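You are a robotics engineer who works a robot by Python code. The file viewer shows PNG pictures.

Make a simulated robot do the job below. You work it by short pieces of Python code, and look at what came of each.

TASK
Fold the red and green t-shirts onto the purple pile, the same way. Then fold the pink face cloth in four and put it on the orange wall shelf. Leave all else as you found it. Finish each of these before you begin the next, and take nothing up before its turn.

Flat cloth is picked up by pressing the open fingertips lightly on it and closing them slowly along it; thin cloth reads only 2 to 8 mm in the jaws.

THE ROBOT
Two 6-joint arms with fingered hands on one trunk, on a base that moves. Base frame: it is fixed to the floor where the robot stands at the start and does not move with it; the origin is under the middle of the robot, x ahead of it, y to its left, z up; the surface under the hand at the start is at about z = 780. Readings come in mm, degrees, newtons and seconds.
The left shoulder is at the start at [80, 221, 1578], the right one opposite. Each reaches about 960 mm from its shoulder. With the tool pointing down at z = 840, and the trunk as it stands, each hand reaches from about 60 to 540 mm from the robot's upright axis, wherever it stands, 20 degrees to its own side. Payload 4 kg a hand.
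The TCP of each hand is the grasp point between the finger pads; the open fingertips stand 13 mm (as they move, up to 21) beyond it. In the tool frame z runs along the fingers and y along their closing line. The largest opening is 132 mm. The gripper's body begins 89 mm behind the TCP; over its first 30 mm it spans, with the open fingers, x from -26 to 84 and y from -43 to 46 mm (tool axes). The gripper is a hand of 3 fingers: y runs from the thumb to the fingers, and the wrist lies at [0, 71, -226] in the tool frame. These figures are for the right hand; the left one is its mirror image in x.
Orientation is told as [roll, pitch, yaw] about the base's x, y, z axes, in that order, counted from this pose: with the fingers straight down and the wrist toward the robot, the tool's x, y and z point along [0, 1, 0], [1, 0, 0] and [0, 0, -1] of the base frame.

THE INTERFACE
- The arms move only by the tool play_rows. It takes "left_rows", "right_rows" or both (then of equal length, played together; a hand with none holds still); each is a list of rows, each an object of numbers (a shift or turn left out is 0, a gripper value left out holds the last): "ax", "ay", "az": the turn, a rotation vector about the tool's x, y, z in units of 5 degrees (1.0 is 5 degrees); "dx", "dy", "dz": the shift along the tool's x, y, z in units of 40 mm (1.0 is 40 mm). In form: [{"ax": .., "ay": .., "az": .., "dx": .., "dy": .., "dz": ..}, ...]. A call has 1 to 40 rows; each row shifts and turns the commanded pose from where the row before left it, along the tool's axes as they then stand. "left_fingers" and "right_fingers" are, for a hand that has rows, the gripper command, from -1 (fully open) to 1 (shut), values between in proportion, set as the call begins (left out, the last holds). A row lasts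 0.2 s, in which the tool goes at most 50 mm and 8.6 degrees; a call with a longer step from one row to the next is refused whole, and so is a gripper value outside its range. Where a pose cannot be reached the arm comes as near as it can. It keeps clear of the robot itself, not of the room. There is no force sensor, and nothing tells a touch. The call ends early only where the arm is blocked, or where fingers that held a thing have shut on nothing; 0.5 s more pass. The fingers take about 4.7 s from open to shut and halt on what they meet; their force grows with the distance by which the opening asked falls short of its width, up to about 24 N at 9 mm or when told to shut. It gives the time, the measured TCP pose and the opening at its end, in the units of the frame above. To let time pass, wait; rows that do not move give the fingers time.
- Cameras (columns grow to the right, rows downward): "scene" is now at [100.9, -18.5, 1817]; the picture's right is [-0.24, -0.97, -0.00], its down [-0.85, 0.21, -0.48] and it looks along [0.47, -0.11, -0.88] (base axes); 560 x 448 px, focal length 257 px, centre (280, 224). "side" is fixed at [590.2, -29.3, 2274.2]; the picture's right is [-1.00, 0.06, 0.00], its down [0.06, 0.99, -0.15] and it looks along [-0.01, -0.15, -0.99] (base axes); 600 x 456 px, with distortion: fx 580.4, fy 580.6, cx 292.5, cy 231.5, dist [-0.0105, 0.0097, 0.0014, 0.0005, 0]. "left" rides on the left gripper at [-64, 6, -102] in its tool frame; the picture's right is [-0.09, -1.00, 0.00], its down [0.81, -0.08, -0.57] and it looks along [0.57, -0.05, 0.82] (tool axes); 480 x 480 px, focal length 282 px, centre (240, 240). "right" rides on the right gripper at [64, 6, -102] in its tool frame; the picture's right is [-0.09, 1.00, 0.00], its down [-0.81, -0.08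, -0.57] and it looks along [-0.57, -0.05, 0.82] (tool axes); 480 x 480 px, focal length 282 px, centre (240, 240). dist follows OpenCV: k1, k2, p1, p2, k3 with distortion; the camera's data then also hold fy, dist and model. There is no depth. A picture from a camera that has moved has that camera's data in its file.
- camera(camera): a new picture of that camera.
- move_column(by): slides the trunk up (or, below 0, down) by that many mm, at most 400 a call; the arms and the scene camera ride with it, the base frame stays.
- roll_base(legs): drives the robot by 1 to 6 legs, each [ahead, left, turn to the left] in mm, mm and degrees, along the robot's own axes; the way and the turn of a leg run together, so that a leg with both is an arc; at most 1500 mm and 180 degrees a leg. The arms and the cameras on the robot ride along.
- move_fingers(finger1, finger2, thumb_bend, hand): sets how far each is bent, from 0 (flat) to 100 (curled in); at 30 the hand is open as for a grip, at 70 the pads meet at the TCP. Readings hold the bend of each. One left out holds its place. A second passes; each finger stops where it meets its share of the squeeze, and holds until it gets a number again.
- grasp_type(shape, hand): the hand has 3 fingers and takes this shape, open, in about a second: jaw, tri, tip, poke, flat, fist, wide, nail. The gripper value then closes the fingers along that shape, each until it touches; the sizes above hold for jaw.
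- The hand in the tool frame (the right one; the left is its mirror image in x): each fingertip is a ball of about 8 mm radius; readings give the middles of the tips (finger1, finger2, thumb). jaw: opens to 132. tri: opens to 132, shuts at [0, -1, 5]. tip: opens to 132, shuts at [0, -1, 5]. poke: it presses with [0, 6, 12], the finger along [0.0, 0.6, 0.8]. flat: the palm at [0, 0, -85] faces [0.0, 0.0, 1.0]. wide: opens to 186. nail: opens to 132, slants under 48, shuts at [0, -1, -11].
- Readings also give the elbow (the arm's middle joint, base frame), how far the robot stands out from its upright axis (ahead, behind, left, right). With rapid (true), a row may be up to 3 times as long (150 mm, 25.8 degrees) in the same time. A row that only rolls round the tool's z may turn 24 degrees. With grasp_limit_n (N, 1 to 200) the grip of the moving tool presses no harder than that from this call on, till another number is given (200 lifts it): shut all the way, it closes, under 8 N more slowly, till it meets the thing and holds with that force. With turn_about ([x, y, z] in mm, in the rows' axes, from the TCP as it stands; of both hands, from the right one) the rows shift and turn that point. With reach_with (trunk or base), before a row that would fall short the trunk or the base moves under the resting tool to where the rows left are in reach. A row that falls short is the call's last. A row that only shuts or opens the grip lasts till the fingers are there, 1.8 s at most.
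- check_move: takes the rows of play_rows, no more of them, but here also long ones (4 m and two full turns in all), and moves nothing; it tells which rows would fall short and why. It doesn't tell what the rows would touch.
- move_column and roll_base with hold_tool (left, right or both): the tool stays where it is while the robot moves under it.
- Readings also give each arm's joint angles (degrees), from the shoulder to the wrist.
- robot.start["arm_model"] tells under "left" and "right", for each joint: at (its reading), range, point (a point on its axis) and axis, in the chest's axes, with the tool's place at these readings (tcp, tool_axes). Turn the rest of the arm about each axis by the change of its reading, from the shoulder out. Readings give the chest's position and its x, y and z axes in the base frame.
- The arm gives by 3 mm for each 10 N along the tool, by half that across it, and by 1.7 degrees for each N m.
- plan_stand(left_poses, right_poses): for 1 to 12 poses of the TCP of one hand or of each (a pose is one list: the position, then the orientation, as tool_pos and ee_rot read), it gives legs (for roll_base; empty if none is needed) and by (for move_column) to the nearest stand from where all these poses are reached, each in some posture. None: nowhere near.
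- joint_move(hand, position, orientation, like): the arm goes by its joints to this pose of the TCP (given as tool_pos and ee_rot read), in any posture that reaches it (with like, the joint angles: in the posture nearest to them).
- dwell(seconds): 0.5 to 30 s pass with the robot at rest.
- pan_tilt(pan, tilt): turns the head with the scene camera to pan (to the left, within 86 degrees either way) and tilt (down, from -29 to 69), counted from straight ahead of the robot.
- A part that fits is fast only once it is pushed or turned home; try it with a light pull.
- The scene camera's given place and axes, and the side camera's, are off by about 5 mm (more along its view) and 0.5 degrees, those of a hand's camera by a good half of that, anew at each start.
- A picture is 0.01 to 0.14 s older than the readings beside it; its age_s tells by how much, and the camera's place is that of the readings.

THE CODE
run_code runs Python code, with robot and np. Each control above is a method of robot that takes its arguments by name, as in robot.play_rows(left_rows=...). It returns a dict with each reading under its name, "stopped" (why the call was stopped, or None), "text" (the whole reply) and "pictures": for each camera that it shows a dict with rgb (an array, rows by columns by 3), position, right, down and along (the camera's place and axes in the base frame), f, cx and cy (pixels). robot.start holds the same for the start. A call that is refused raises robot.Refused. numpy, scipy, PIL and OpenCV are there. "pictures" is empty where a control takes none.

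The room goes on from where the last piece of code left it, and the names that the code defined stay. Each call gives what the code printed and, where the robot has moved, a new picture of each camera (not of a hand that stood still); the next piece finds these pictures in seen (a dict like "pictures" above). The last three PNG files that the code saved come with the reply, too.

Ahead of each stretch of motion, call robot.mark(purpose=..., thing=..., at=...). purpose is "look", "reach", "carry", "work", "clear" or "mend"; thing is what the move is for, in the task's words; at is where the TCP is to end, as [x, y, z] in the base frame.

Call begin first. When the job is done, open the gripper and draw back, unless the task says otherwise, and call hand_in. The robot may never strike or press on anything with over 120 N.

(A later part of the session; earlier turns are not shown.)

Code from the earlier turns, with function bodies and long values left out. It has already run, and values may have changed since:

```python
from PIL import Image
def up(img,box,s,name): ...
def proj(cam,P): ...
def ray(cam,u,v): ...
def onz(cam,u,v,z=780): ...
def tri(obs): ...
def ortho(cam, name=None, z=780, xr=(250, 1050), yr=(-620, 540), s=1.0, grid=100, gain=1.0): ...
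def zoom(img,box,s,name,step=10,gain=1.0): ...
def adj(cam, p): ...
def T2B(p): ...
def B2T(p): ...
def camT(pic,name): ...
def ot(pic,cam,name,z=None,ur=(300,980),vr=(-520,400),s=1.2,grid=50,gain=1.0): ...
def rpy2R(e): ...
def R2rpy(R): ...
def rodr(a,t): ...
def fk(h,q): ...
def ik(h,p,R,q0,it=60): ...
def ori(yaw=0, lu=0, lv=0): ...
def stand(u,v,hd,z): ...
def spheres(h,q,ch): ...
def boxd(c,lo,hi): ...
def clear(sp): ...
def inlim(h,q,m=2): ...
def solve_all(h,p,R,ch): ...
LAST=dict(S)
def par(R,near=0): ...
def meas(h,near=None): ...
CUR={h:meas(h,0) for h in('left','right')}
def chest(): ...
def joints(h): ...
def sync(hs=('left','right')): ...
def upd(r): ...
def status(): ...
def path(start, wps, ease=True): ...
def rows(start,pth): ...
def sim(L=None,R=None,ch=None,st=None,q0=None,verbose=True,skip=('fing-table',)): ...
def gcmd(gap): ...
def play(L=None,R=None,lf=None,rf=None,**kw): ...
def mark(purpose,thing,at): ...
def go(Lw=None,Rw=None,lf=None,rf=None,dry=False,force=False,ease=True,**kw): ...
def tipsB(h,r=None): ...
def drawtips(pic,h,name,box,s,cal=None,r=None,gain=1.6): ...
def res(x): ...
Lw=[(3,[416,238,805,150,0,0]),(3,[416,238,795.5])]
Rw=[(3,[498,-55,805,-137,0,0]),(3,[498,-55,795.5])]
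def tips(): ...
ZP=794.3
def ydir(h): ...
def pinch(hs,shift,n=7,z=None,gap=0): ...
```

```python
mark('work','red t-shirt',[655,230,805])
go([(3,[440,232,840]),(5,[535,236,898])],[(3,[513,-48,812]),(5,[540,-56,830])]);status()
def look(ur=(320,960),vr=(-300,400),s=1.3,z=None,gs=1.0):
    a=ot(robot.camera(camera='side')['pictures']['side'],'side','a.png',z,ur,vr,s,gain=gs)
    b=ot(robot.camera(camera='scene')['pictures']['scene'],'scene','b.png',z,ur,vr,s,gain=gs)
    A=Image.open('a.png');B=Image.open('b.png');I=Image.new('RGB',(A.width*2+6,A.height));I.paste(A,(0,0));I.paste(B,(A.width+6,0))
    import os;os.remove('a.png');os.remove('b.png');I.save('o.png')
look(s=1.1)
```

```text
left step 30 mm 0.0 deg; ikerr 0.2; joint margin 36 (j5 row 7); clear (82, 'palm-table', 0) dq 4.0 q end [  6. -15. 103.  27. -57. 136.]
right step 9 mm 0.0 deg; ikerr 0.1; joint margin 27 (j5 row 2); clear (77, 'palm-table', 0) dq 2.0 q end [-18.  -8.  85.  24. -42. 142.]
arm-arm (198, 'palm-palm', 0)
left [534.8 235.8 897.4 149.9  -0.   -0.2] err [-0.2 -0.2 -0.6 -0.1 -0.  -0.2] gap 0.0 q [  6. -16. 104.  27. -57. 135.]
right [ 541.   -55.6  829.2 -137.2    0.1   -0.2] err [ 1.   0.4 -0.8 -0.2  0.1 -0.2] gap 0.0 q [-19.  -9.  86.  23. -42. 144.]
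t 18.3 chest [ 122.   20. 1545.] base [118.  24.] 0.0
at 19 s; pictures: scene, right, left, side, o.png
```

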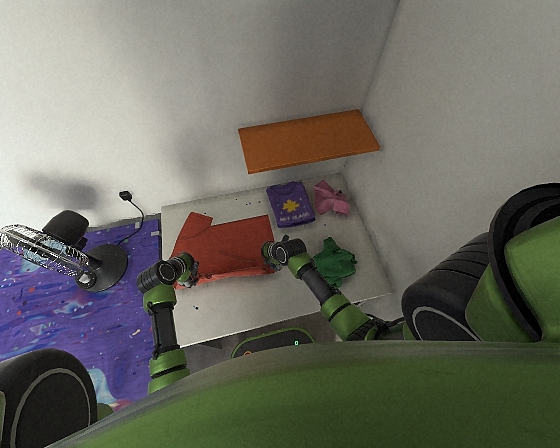

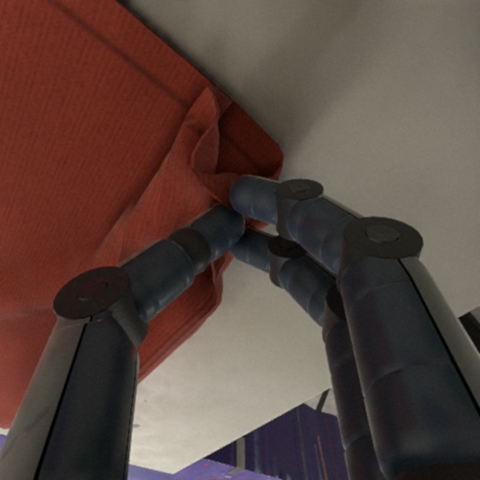

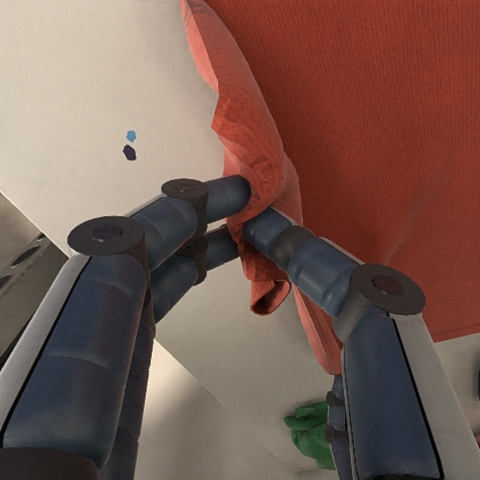

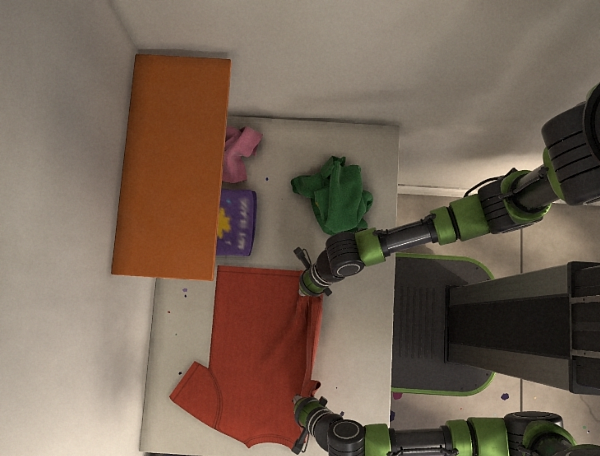

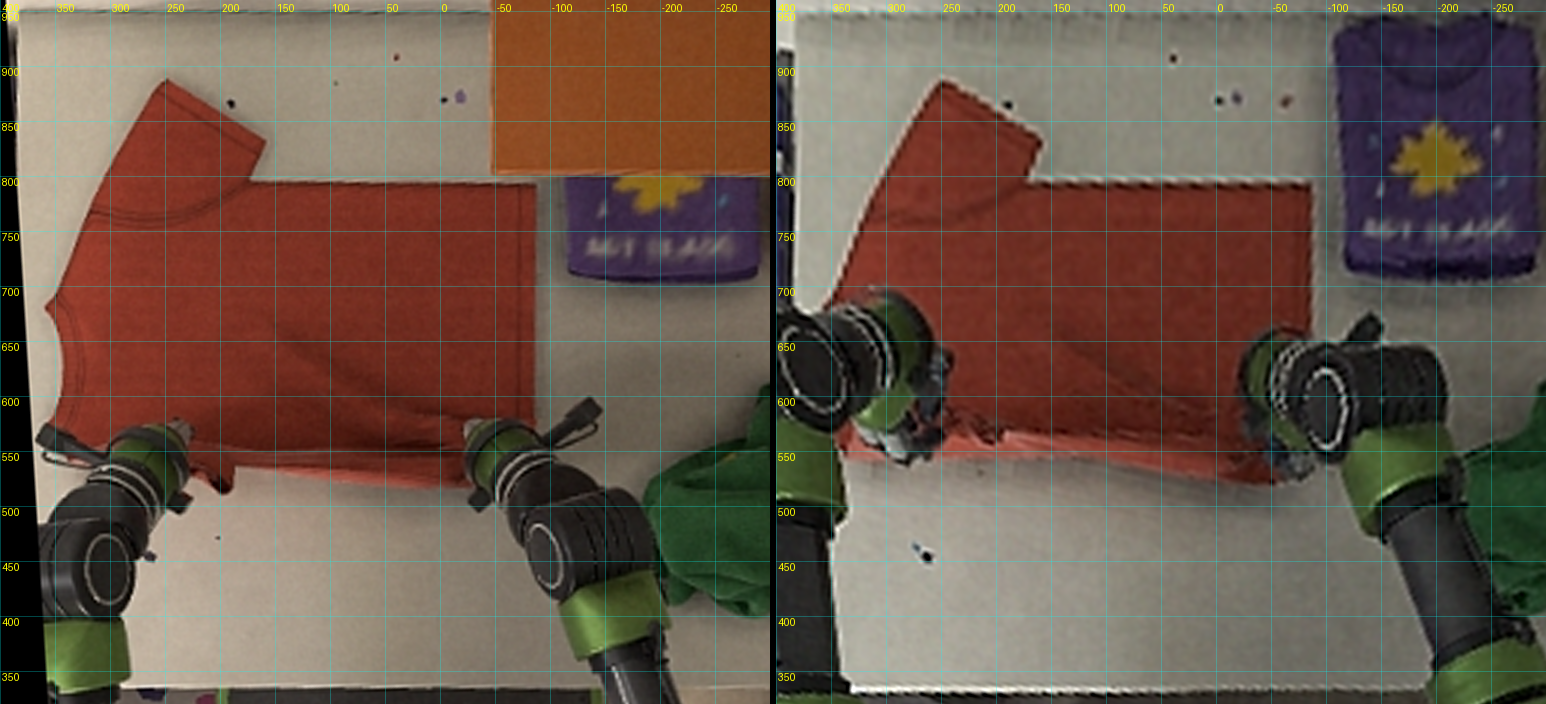

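```python
r=upd(robot.move_column(by=-180,hold_tool='both'));status();print([l for l in r['text'].split('\n') if 'reach' in l]);sync()
go([(4,[605,240,875,150,-12,0]),(4,[648,242,812,150,-25,0])],[(4,[575,-59,830,-137,-12,0]),(4,[597,-60,808,-137,-25,0])]);status()
look(s=1.1)
```

```text
left [534.9 236.1 898.2 149.9   0.1  -0.3] err [-0.1  0.1  0.2 -0.1  0.1 -0.3] gap 0.0 q [  6. -12. 132.  23. -86. 149.]
right [ 540.5  -55.4  829.5 -137.2    0.1   -0.1] err [ 0.5  0.6 -0.5 -0.2  0.1 -0.1] gap 0.0 q [-19. -11. 118.  16. -71. 156.]
t 22.0 chest [ 121.   20. 1364.] base [118.  24.] 0.0
[]
left step 25 mm 4.3 deg; ikerr 0.0; joint margin 18 (j2 row 0); clear (82, 'palm-table', 7) dq 9.0 q end [  4.  17.  83.  19. -91. 152.]
right step 12 mm 4.3 deg; ikerr 0.2; joint margin 15 (j5 row 6); clear (78, 'palm-table', 7) dq 6.0 q end [-11.  12.  89.  24. -89. 157.]
arm-arm (211, 'palm-palm', 0)
left [647.6 242.  811.4 150.1 -25.1   0. ] err [-0.4  0.  -0.6  0.1 -0.1  0. ] gap 0.0 q [  4.  17.  84.  19. -91. 152.]
right [ 597.3  -60.1  808.  -136.8  -25.2    0. ] err [ 0.3 -0.1 -0.   0.2 -0.2  0. ] gap 0.0 q [-12.  11.  90.  24. -90. 157.]
t 24.4 chest [ 123.   20. 1364.] base [118.  24.] 0.0
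at 24 s; pictures: scene, right, left, side, o.png
```

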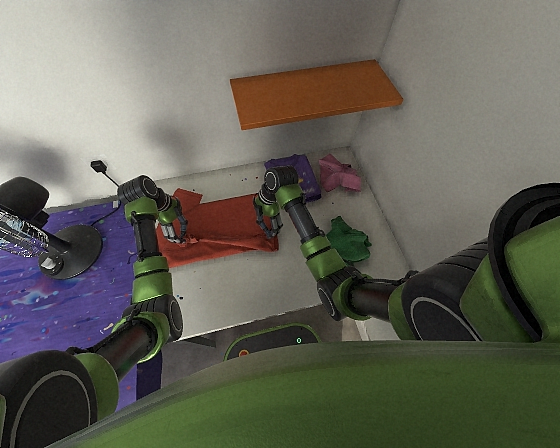

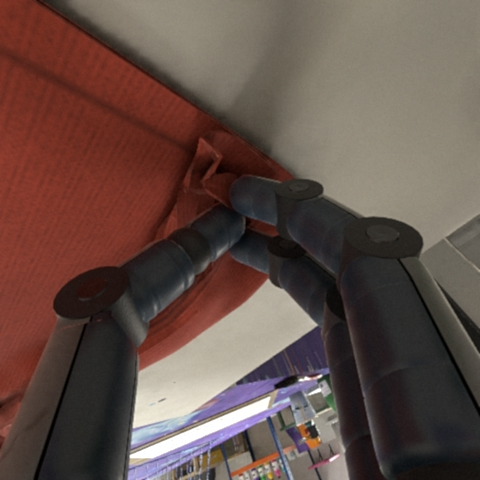

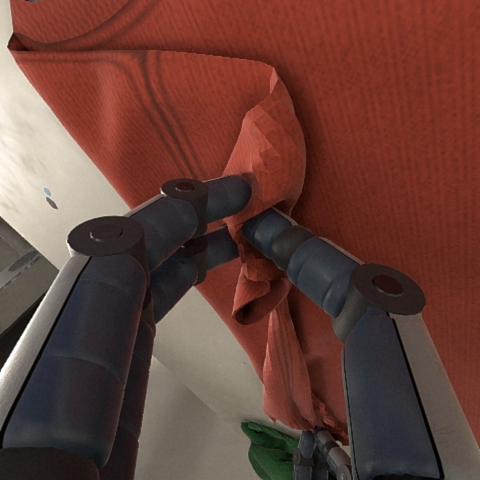

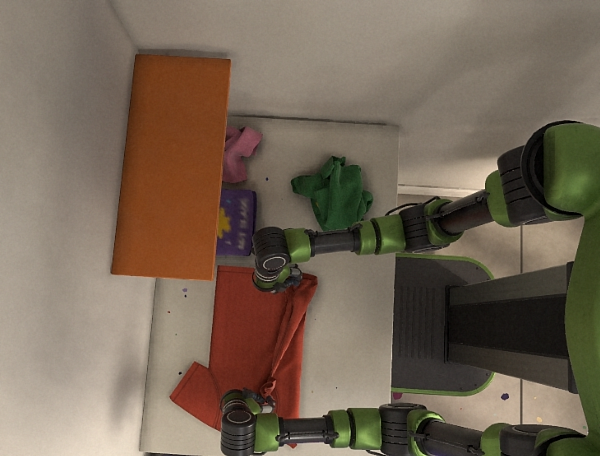

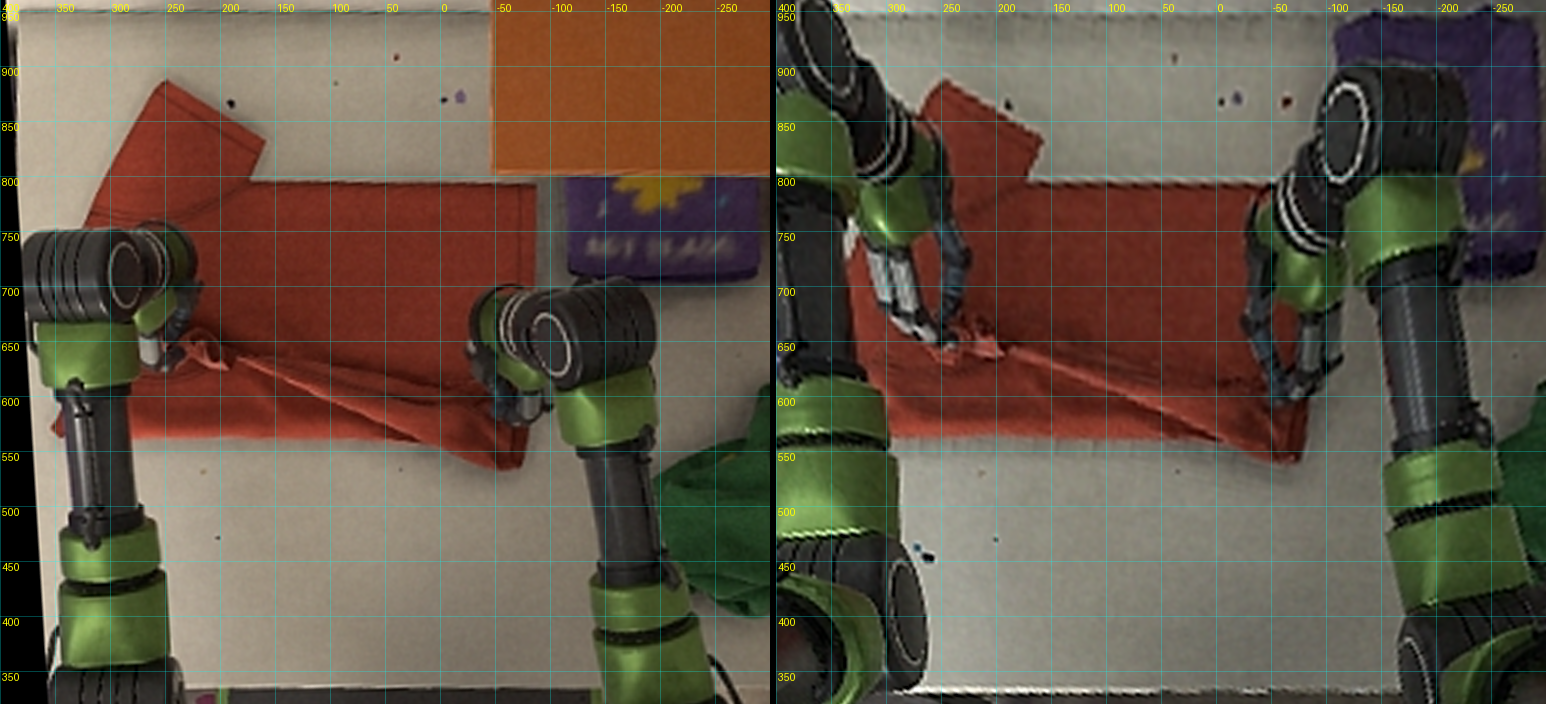

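```python
zoom(seen['right']['rgb'],(120,90,340,380),4,'a.png',step=0,gain=2.0)
zoom(seen['scene']['rgb'],(150,175,300,280),8,'b.png',step=0,gain=1.6)
zoom(seen['left']['rgb'],(210,240,370,480),4,'c.png',step=0,gain=1.4)
```

```text
at 24 s; pictures: a.png, b.png, c.png
```

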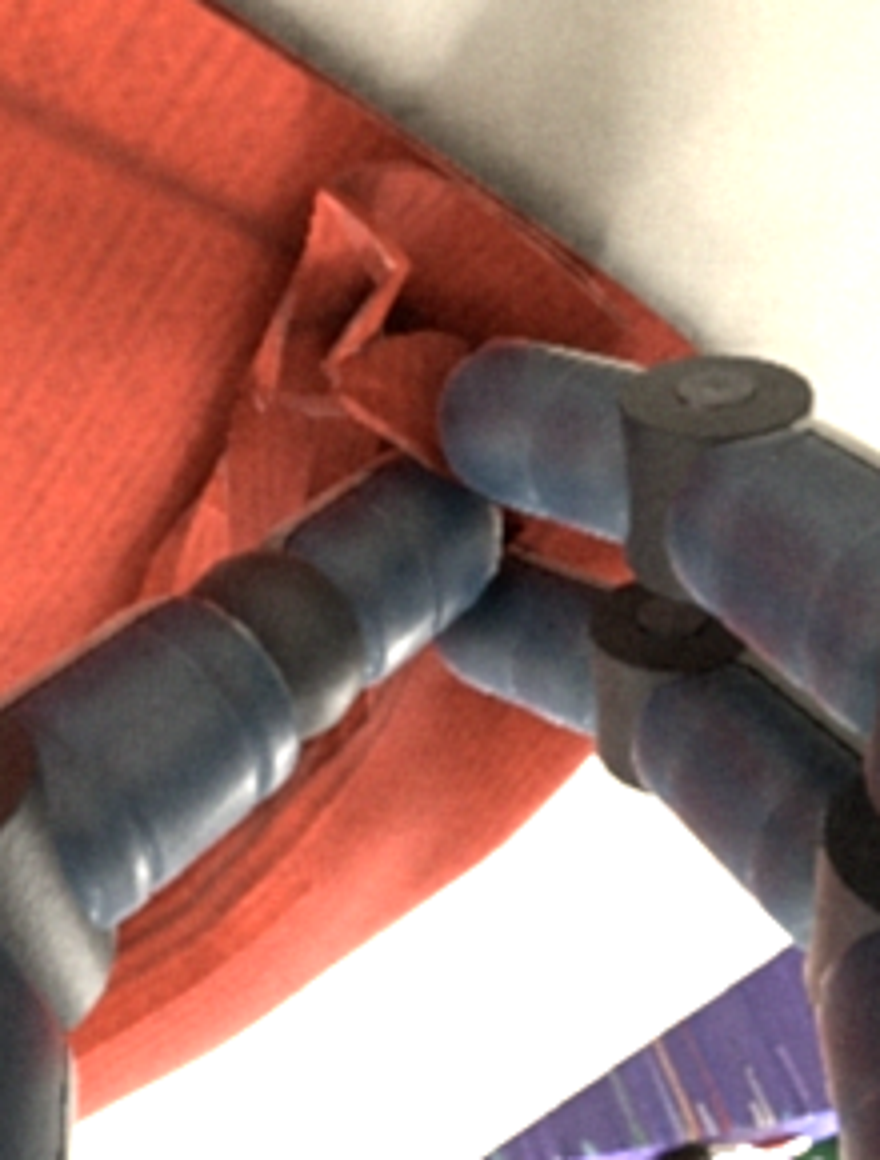

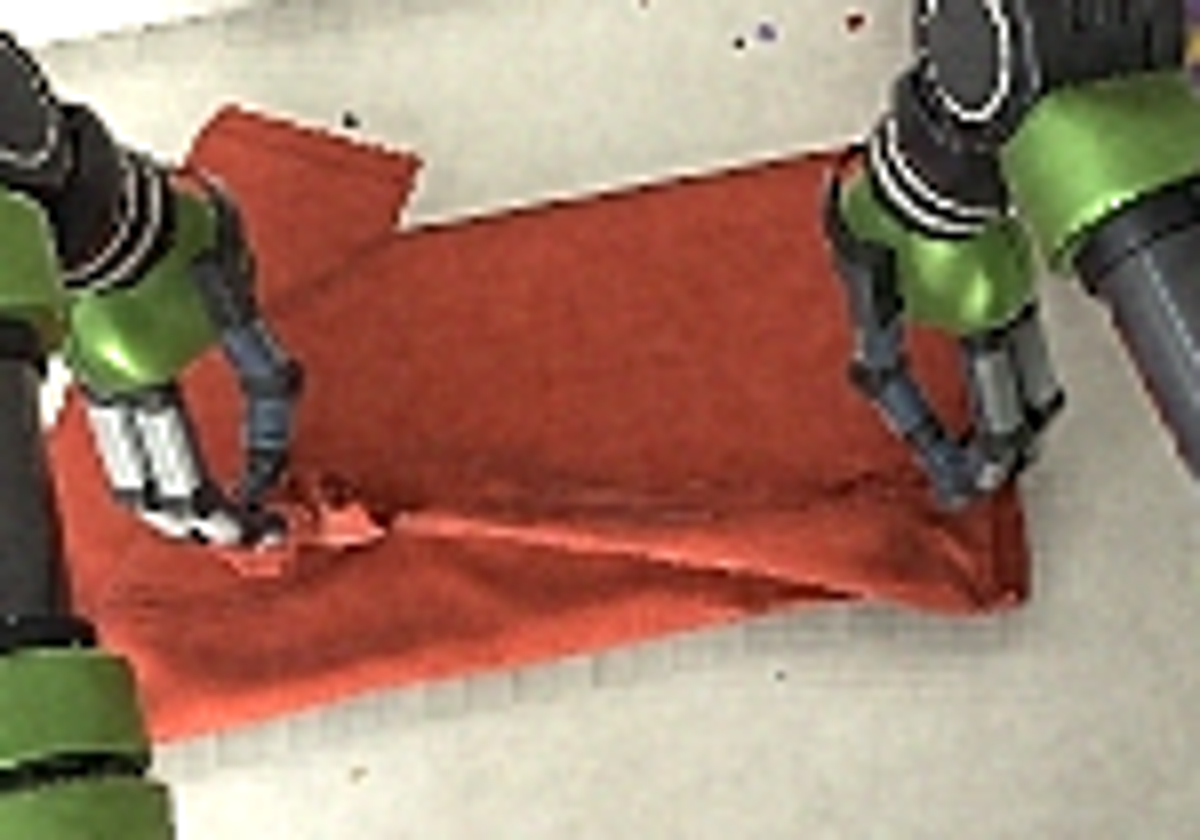

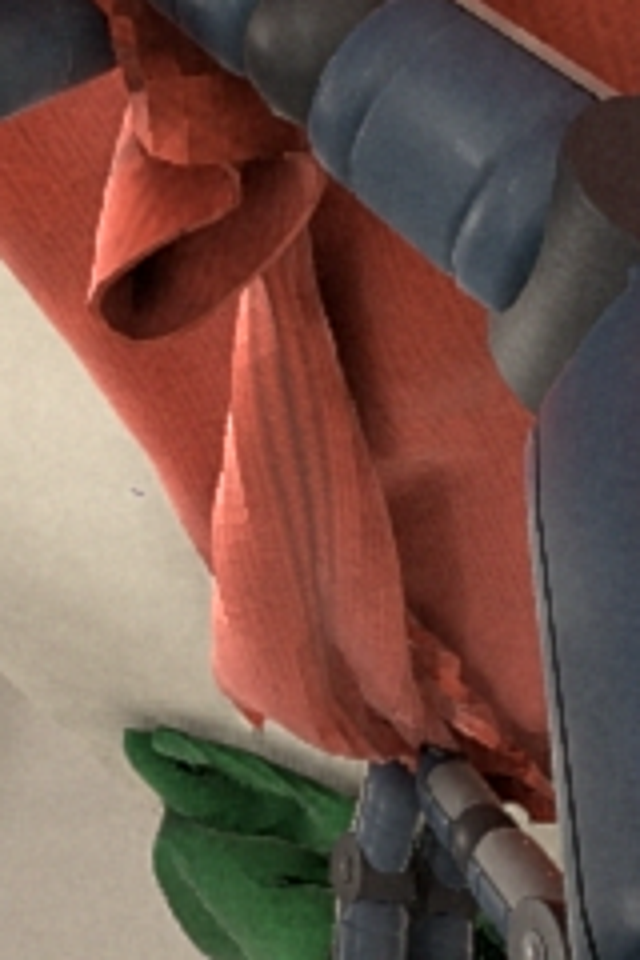

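```python
mark('mend','red t-shirt',[628,243,808])
go([(4,[575,240,885,150,-10,0]),(3,[515,240,885,150,0,0]),(2,[512,240,862,150,0,0]),(4,[575,242,856,150,-12,0]),(4,[626,244,808,150,-25,0])],
   [(4,[575,-61,836,-137,-15,0]),(3,[556,-61,838,-137,-10,0]),(2,[556,-61,826]),(4,[578,-62,824,-137,-18,0]),(4,[597,-62,806,-137,-25,0])]);status()
look(s=1.1)
```

```text
left step 35 mm 4.9 deg; ikerr 0.0; joint margin 15 (j2 row 6); clear (78, 'palm-table', 16) dq 11.0 q end [  4.  14.  87.  19. -92. 152.]
right step 12 mm 3.3 deg; ikerr 0.1; joint margin 15 (j5 row 2); clear (76, 'palm-table', 16) dq 5.0 q end [-11.  12.  89.  24. -89. 156.]
arm-arm (216, 'palm-palm', 1)
left [625.6 243.9 807.2 150.  -25.1   0.1] err [-0.4 -0.1 -0.8  0.  -0.1  0.1] gap 0.0 q [  4.  13.  88.  19. -92. 152.]
right [ 597.5  -62.   805.7 -136.8  -25.2    0.1] err [ 0.5 -0.  -0.3  0.2 -0.2  0.1] gap 0.0 q [-11.  11.  90.  24. -90. 156.]
t 28.5 chest [ 123.   20. 1364.] base [118.  24.] 0.0
at 29 s; pictures: scene, left, side, o.png
```

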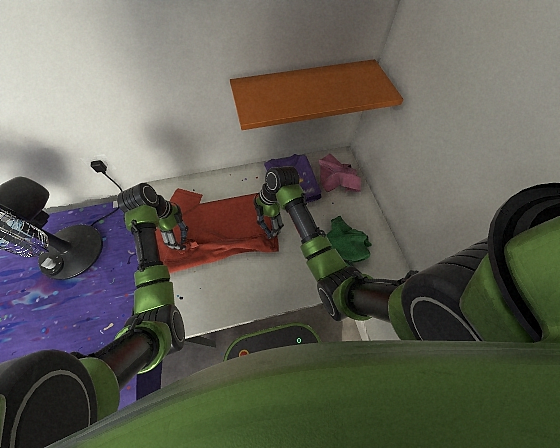

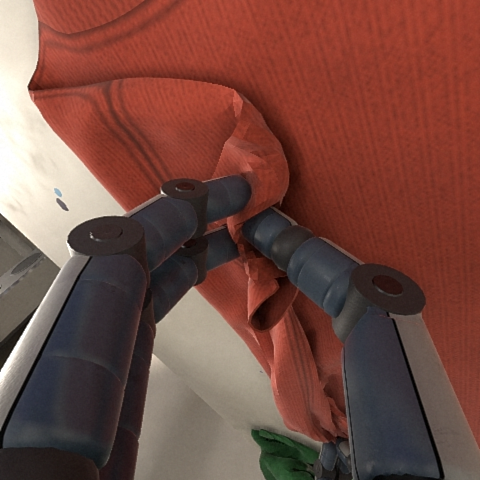

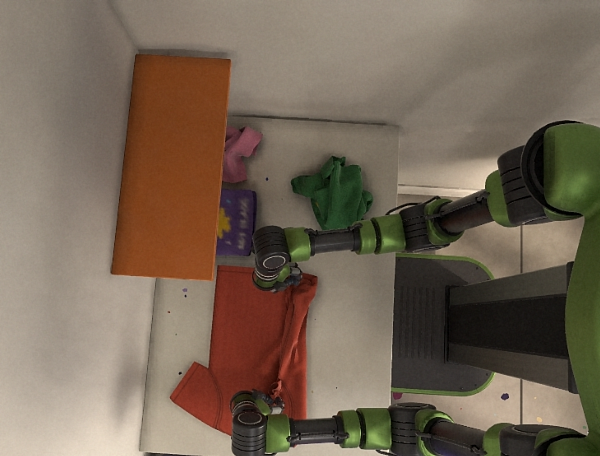

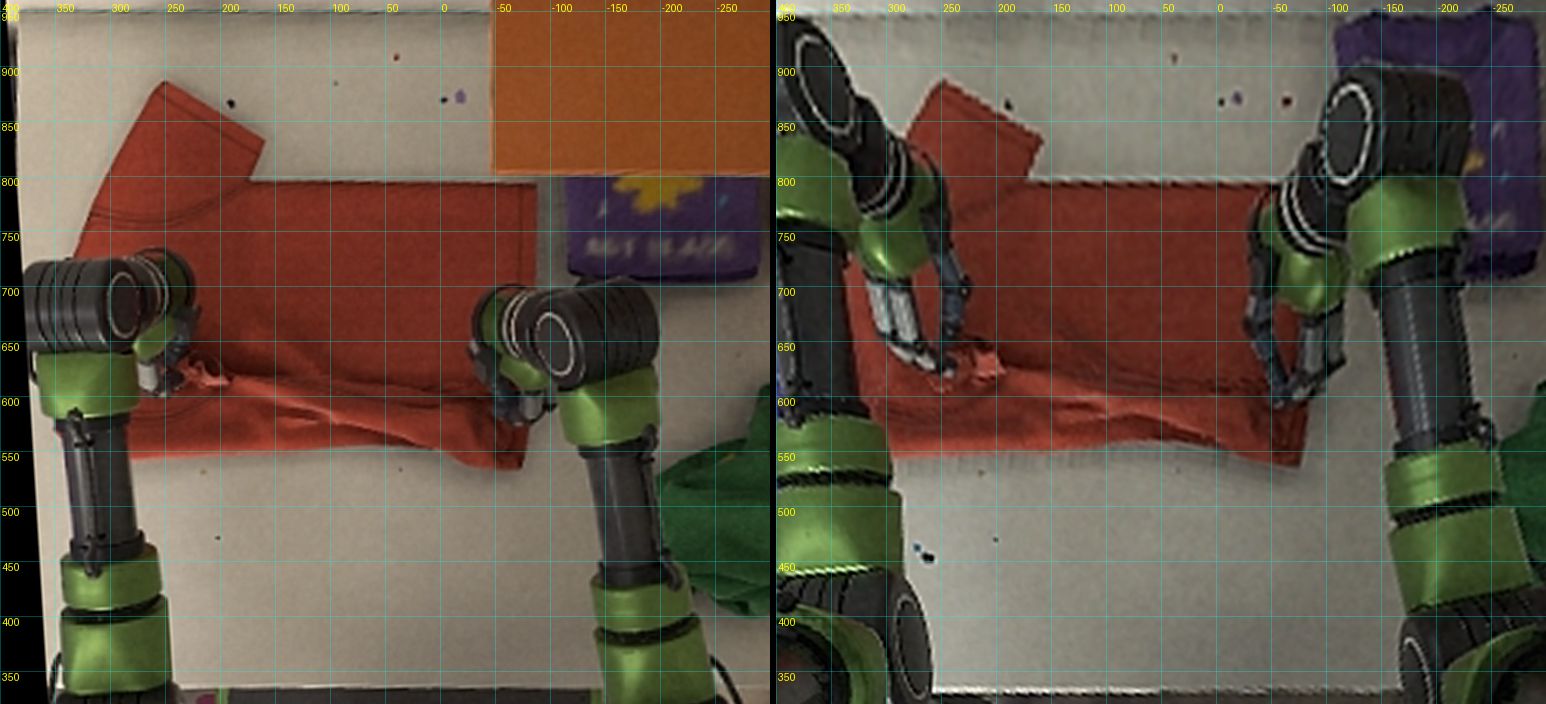

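```python
mark('clear','red t-shirt',[720,243,880])
go([(2,[627,244,808]),(4,[648,244,812]),(5,[730,243,880,150,0,0])],[(2,[598,-62,806]),(4,[615,-62,810]),(5,[690,-62,865,-145,0,0])],lf=gcmd(36),rf=gcmd(36));status()
look(s=1.1)
```

```text
left step 30 mm 7.4 deg; ikerr 0.1; joint margin 20 (j5 row 0); clear (78, 'palm-table', 0) dq 4.0 q end [  4.  16.  96.  22. -78. 148.]
right step 26 mm 7.8 deg; ikerr 0.1; joint margin 14 (j5 row 10); clear (64, 'wrist-shelf', 7) dq 5.0 q end [-12.  11. 100.  15. -74. 158.]
arm-arm (219, 'palm-palm', 0)
left [730.7 243.5 878.9 150.1  -0.3   0.3] err [ 0.7  0.5 -1.1  0.1 -0.3  0.3] gap 37.4 q [  4.  16.  96.  22. -78. 148.]
right [ 690.3  -61.9  864.7 -144.8   -0.     0.4] err [ 0.3  0.1 -0.3  0.2 -0.   0.4] gap 36.3 q [-13.  11. 100.  15. -74. 158.]
t 31.9 chest [ 123.   20. 1364.] base [118.  24.] 0.0
at 32 s; pictures: scene, right, left, side, o.png
```

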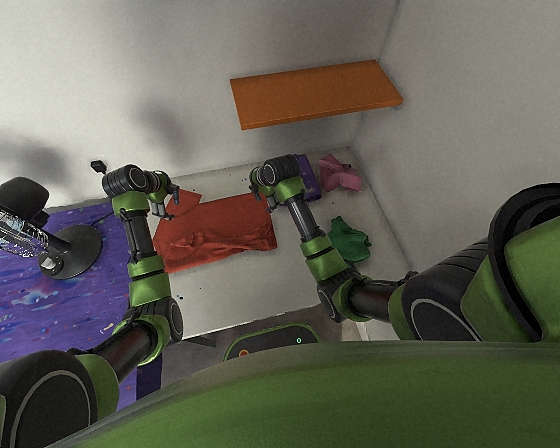

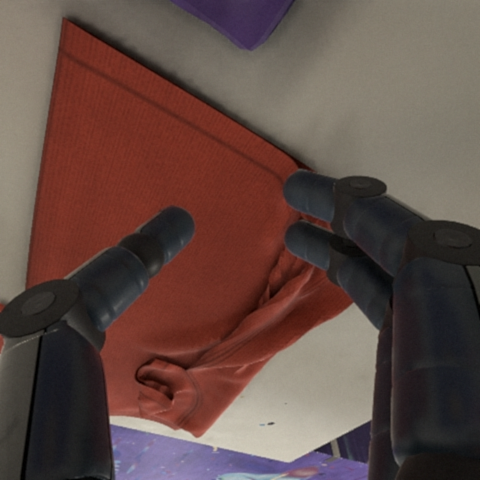

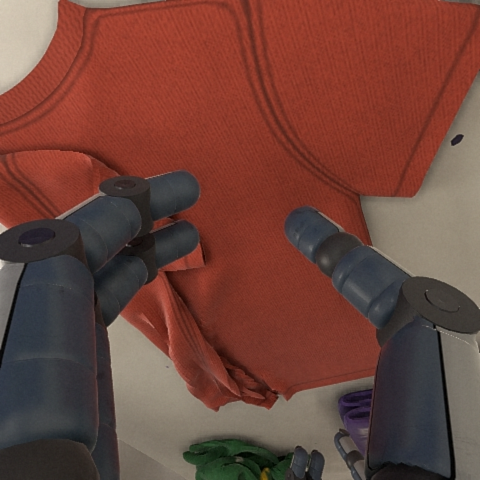

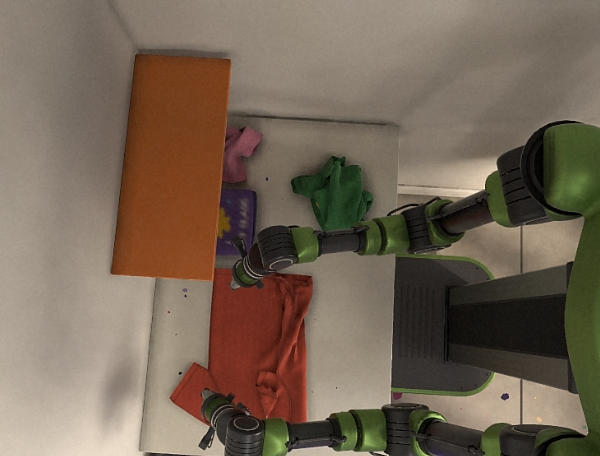

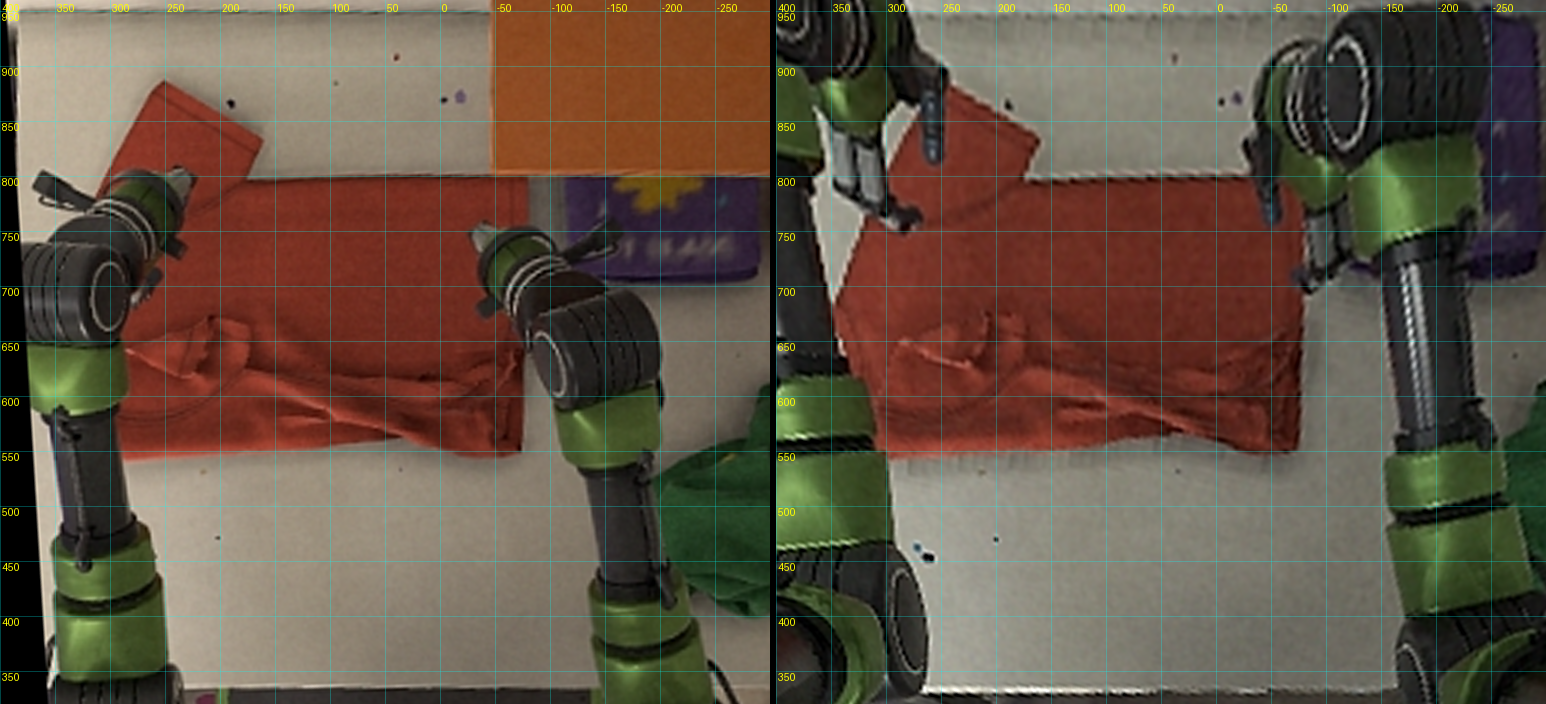

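```python
zoom(seen['right']['rgb'],(110,220,370,450),4,'a.png',step=0,gain=2.0)
zoom(seen['side']['rgb'],(225,255,335,445),6,'b.png',step=0,gain=1.8)
zoom(seen['left']['rgb'],(100,220,400,470),4,'c.png',step=0,gain=1.4)
```

```text
at 32 s; pictures: a.png, b.png, c.png
```

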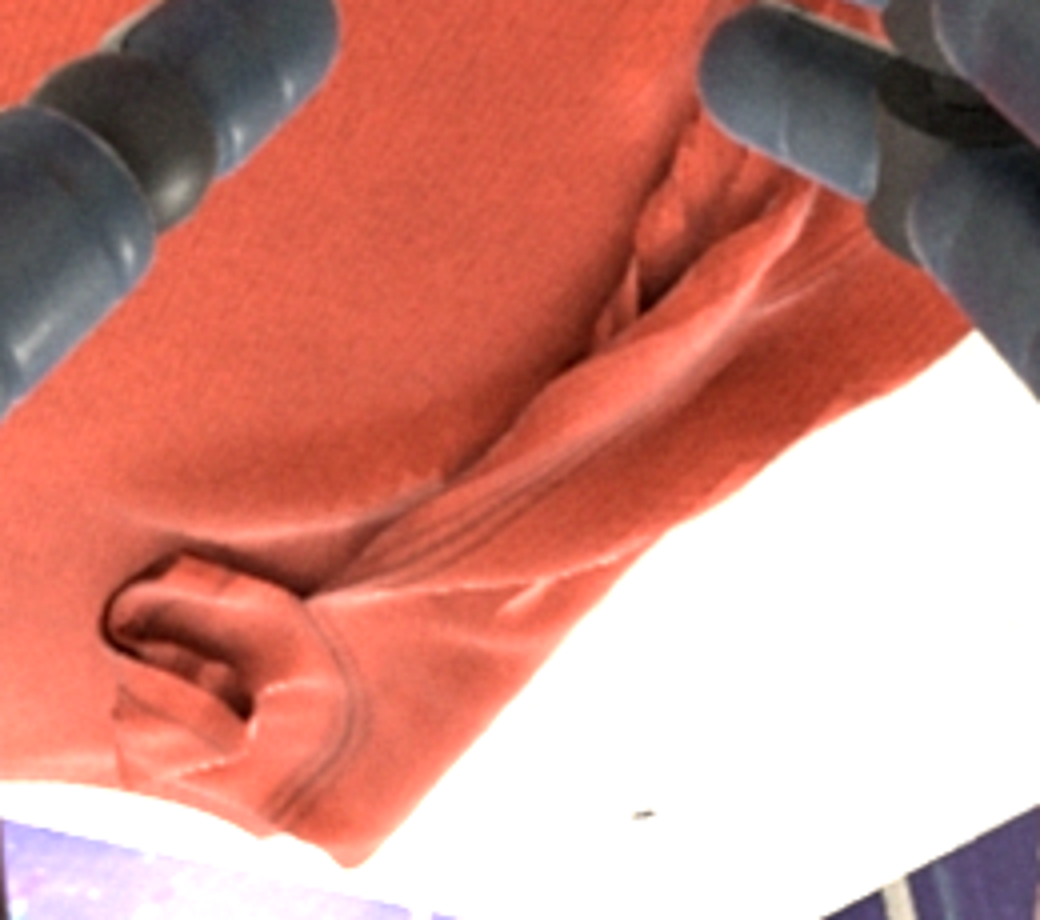

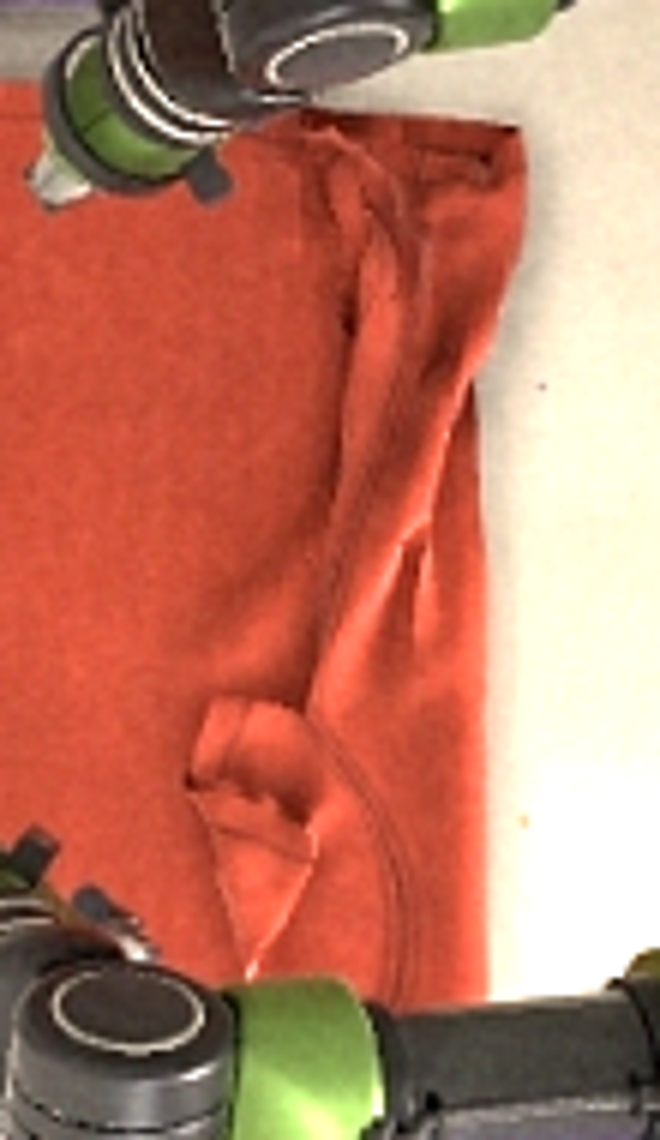

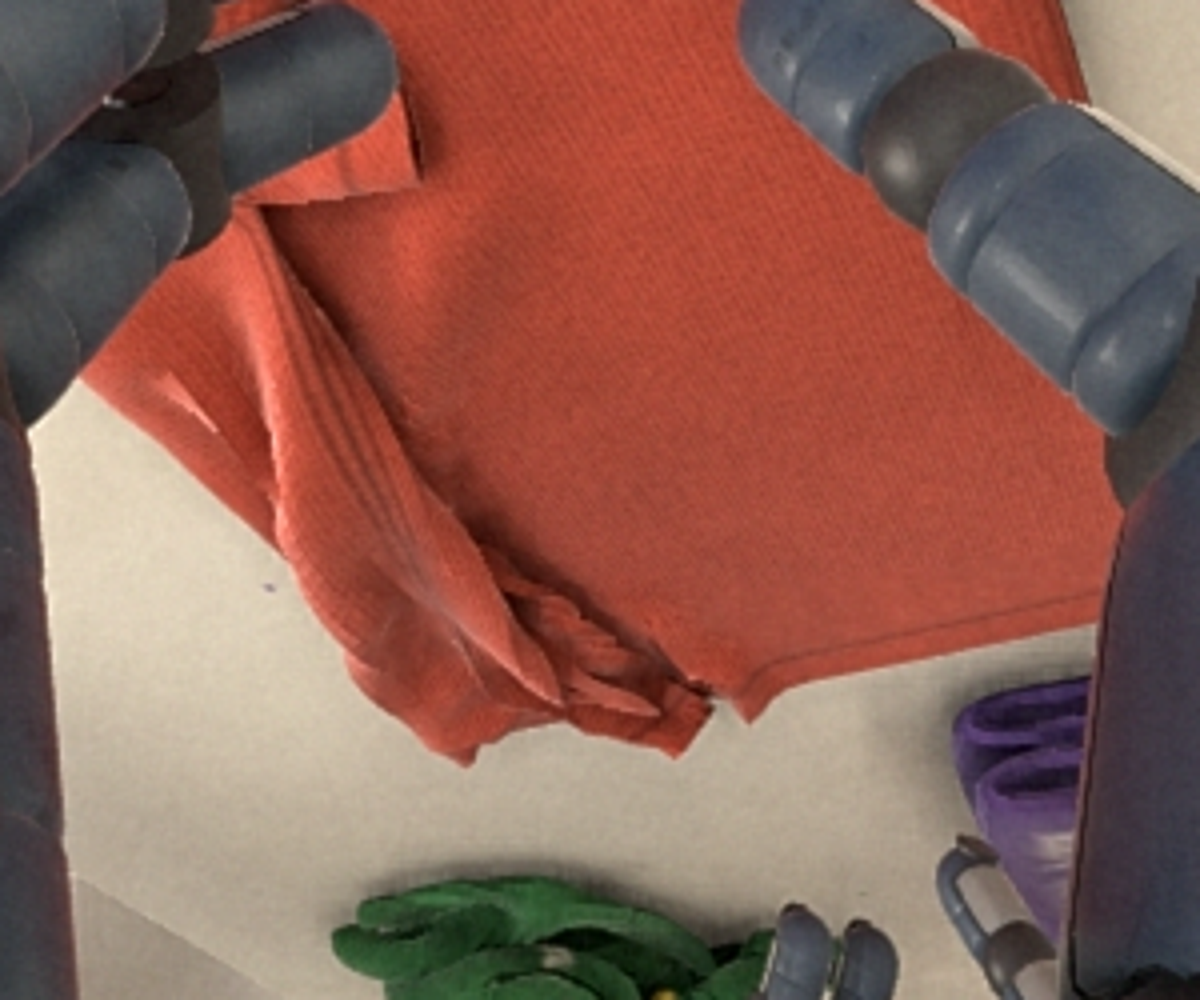

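```python
cr=camT(seen['right'],'right');cl=camT(seen['left'],'left')
print('far hem',onz(cr,64.5,17,784),'side',onz(cr,28,280,784),'sleeve low',onz(cl,413,197,784),'pit',onz(cl,360,195,784),'pile corner',onz(cr,250,50,785))
Lw=[(5,[845,251,835,148,0,0]),(3,[854,252,803]),(2,[854,252,ZP])]
Rw=[(5,[775,-54,830,-108,0,0]),(3,[791,-52,803,-92,0,0]),(2,[791,-52,ZP])]
L=path(CUR['left'],Lw);R=path(CUR['right'],Rw);ok,Q=sim(L,R)
st={'left':L[-1],'right':R[-1]}
L2=path(st['left'],[(3,[835,255,840]),(5,[720,250,892,148,15,0]),(4,[650,248,865,148,28,0]),(4,[614,246,818,148,35,0])])
R2=path(st['right'],[(3,[783,-50,818,-92,10,0]),(5,[722,-55,847,-92,30,0]),(4,[682,-58,832,-92,45,0]),(4,[658,-60,803,-92,55,0])])
sim(L2,R2,None,st,Q)
```

```text
far hem [803.2 -81.4 784. ] side [798.2 124.2 784. ] sleeve low [835.9 158.4 784. ] pit [799.5 176.8 784. ] pile corner [ 715.  -115.9  785. ]
left step 35 mm 0.6 deg; ikerr 0.1; joint margin 25 (j5 row 0); clear (42, 'cam-back', 7) dq 10.0 q end [  4.  38.  46.  28. -54. 133.]
right step 25 mm 9.7 deg; ikerr 0.1; joint margin 17 (j5 row 0); clear (8, 'wrist-shelf', 3) dq 11.0 q end [ -7.  37.  48.  40. -80.  94.]
arm-arm (220, 'palm-palm', 0)
left step 30 mm 4.0 deg; ikerr 0.0; joint margin 30 (j2 row 11); clear (45, 'cam-back', 0) dq 10.0 q end [ 10. -22. 112.  56. -36. 100.]
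right step 16 mm 4.2 deg; ikerr 0.0; joint margin 35 (j4 row 1); clear (26, 'wrist-shelf', 2) dq 9.0 q end [-14. -15. 101.  52. -36.  55.]
arm-arm (222, 'palm-palm', 13)
at 32 s; pictures: none, as the robot has not moved
```

```python
Lw=[(7,[848,249,830,148,0,0]),(3,[857,250,803]),(2,[857,250,ZP])]
Rw=[(3,[725,-58,830,-132,0,0]),(4,[782,-53,814,-104,0,0]),(3,[795,-52,802,-92,0,0]),(2,[795,-52,ZP])]
mark('reach','red t-shirt',[857,250,795])
go(Lw,Rw,lf=gcmd(32),rf=gcmd(28));status()
```

```text
left step 26 mm 0.4 deg; ikerr 0.1; joint margin 25 (j5 row 0); clear (39, 'cam-back', 9) dq 8.0 q end [  4.  39.  45.  28. -53. 133.]
right step 21 mm 7.7 deg; ikerr 0.1; joint margin 17 (j5 row 0); clear (22, 'wrist-shelf', 5) dq 9.0 q end [ -7.  38.  46.  40. -79.  93.]
arm-arm (220, 'palm-palm', 0)
left [858.1 250.7 795.8 148.   -0.1   0.2] err [ 1.1  0.7  1.5 -0.  -0.1  0.2] gap 32.2 q [  4.  38.  46.  28. -54. 133.]
right [795.3 -51.2 795.3 -91.7   0.    0.3] err [0.3 0.8 1.  0.3 0.  0.3] gap 28.1 q [ -7.  38.  47.  40. -80.  94.]
t 34.9 chest [ 123.   20. 1364.] base [118.  24.] 0.0
at 35 s; pictures: scene, right, left, side
```

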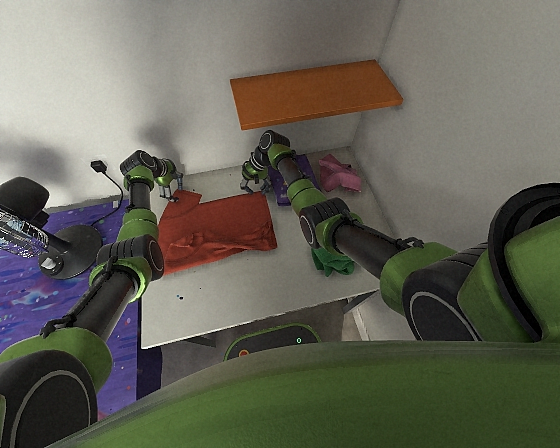

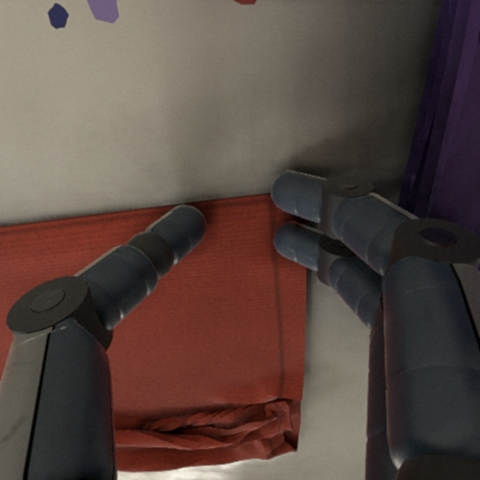

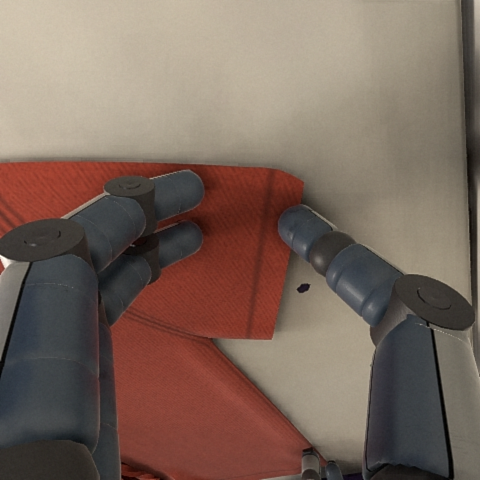

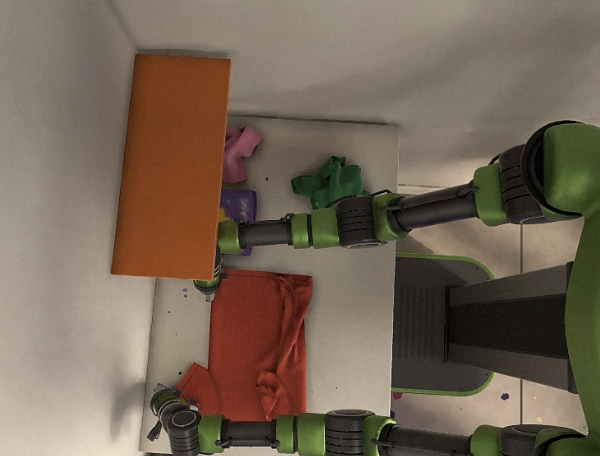

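```python
ZP=793.8
pinch(['left','right'],{'left':14,'right':-10},n=6);status();tips()
```

```text
left step 4 mm 0.0 deg; ikerr 0.0; joint margin 39 (j5 row 4); clear (42, 'cam-back', 0) dq 1.0 q end [  5.  36.  50.  28. -55. 133.]
right step 3 mm 0.0 deg; ikerr 0.1; joint margin 36 (j4 row 0); clear (44, 'wrist-shelf', 0) dq 0.0 q end [ -8.  39.  45.  40. -78.  94.]
arm-arm (216, 'palm-palm', 3)
left [846.5 258.4 796.1 148.   -0.1   0.2] err [ 1.4  1.   2.3 -0.  -0.1  0.2] gap 0.0 q [  5.  36.  51.  28. -56. 133.]
right [796.1 -40.8 795.4 -91.7   0.    0.3] err [0.8 1.2 1.6 0.3 0.  0.3] gap 0.0 q [ -8.  38.  46.  40. -79.  94.]
t 37.1 chest [ 122.   20. 1364.] base [118.  24.] 0.0
left [[-12.8, 3.9, 4.6], [12.3, 5.0, 4.8], [0.1, -8.2, 4.2]] [71.0, 71.0, 70.0]
right [[12.1, -2.1, 3.8], [-12.0, 6.6, 4.0], [0.2, -5.4, 3.4]] [74.0, 71.0, 70.0]
at 37 s; pictures: scene, right, left, side
```

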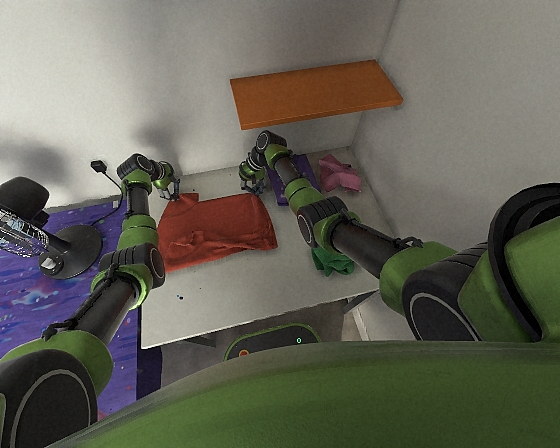

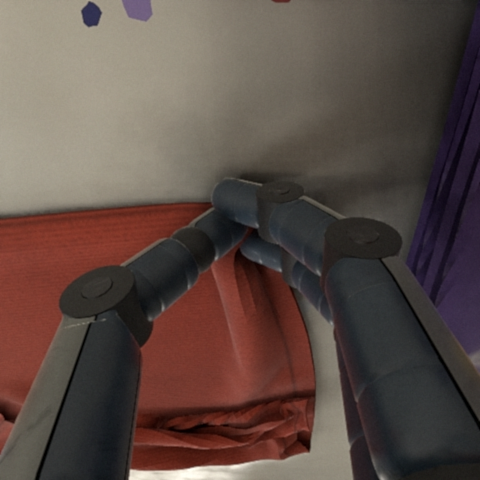

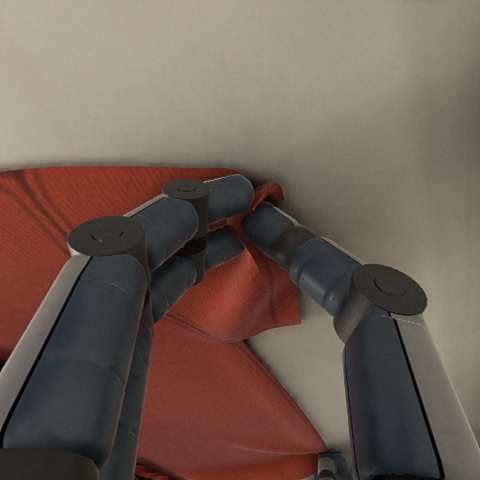

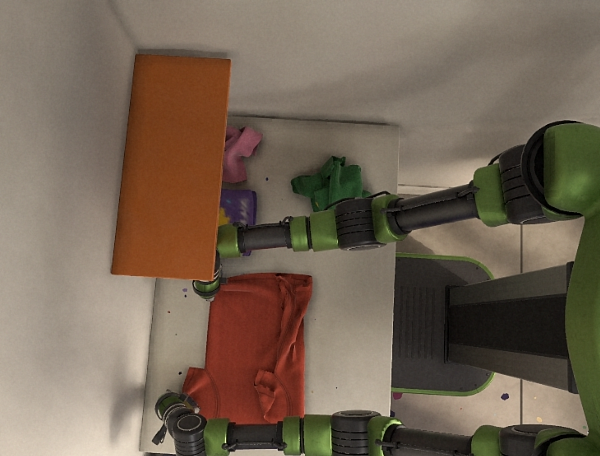

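```python
mark('work','red t-shirt',[618,246,818])
go([(3,[832,256,838]),(6,[728,252,888,148,15,0])],[(3,[787,-44,815,-92,10,0]),(6,[730,-52,843,-92,30,0])]);status();tips()
look(s=1.1)
```

```text
left step 26 mm 3.6 deg; ikerr 0.2; joint margin 32 (j5 row 4); clear (53, 'cam-back', 0) dq 10.0 q end [  6.   7. 105.  27. -66. 138.]
right step 15 mm 4.4 deg; ikerr 0.1; joint margin 36 (j4 row 1); clear (28, 'wrist-shelf', 2) dq 9.0 q end [-10.   7.  96.  37. -69.  89.]
arm-arm (216, 'palm-palm', 0)
left [728.4 252.  886.4 148.1  14.8   0.3] err [ 0.4  0.  -1.6  0.1 -0.2  0.3] gap 0.0 q [  6.   7. 105.  27. -66. 138.]
right [730.1 -52.1 842.  -91.9  29.9   0.3] err [ 0.1 -0.1 -1.   0.1 -0.1  0.3] gap 0.0 q [-10.   6.  97.  37. -70.  89.]
t 39.7 chest [ 123.   21. 1364.] base [118.  24.] 0.0
left [[-11.7, 3.9, 6.4], [12.3, 5.0, 4.8], [0.1, -8.2, 4.2]] [71.0, 71.0, 70.0]
right [[12.1, -2.1, 3.8], [-12.0, 6.6, 4.0], [0.2, -5.4, 3.4]] [74.0, 70.0, 70.0]
at 40 s; pictures: scene, right, left, side, o.png
```

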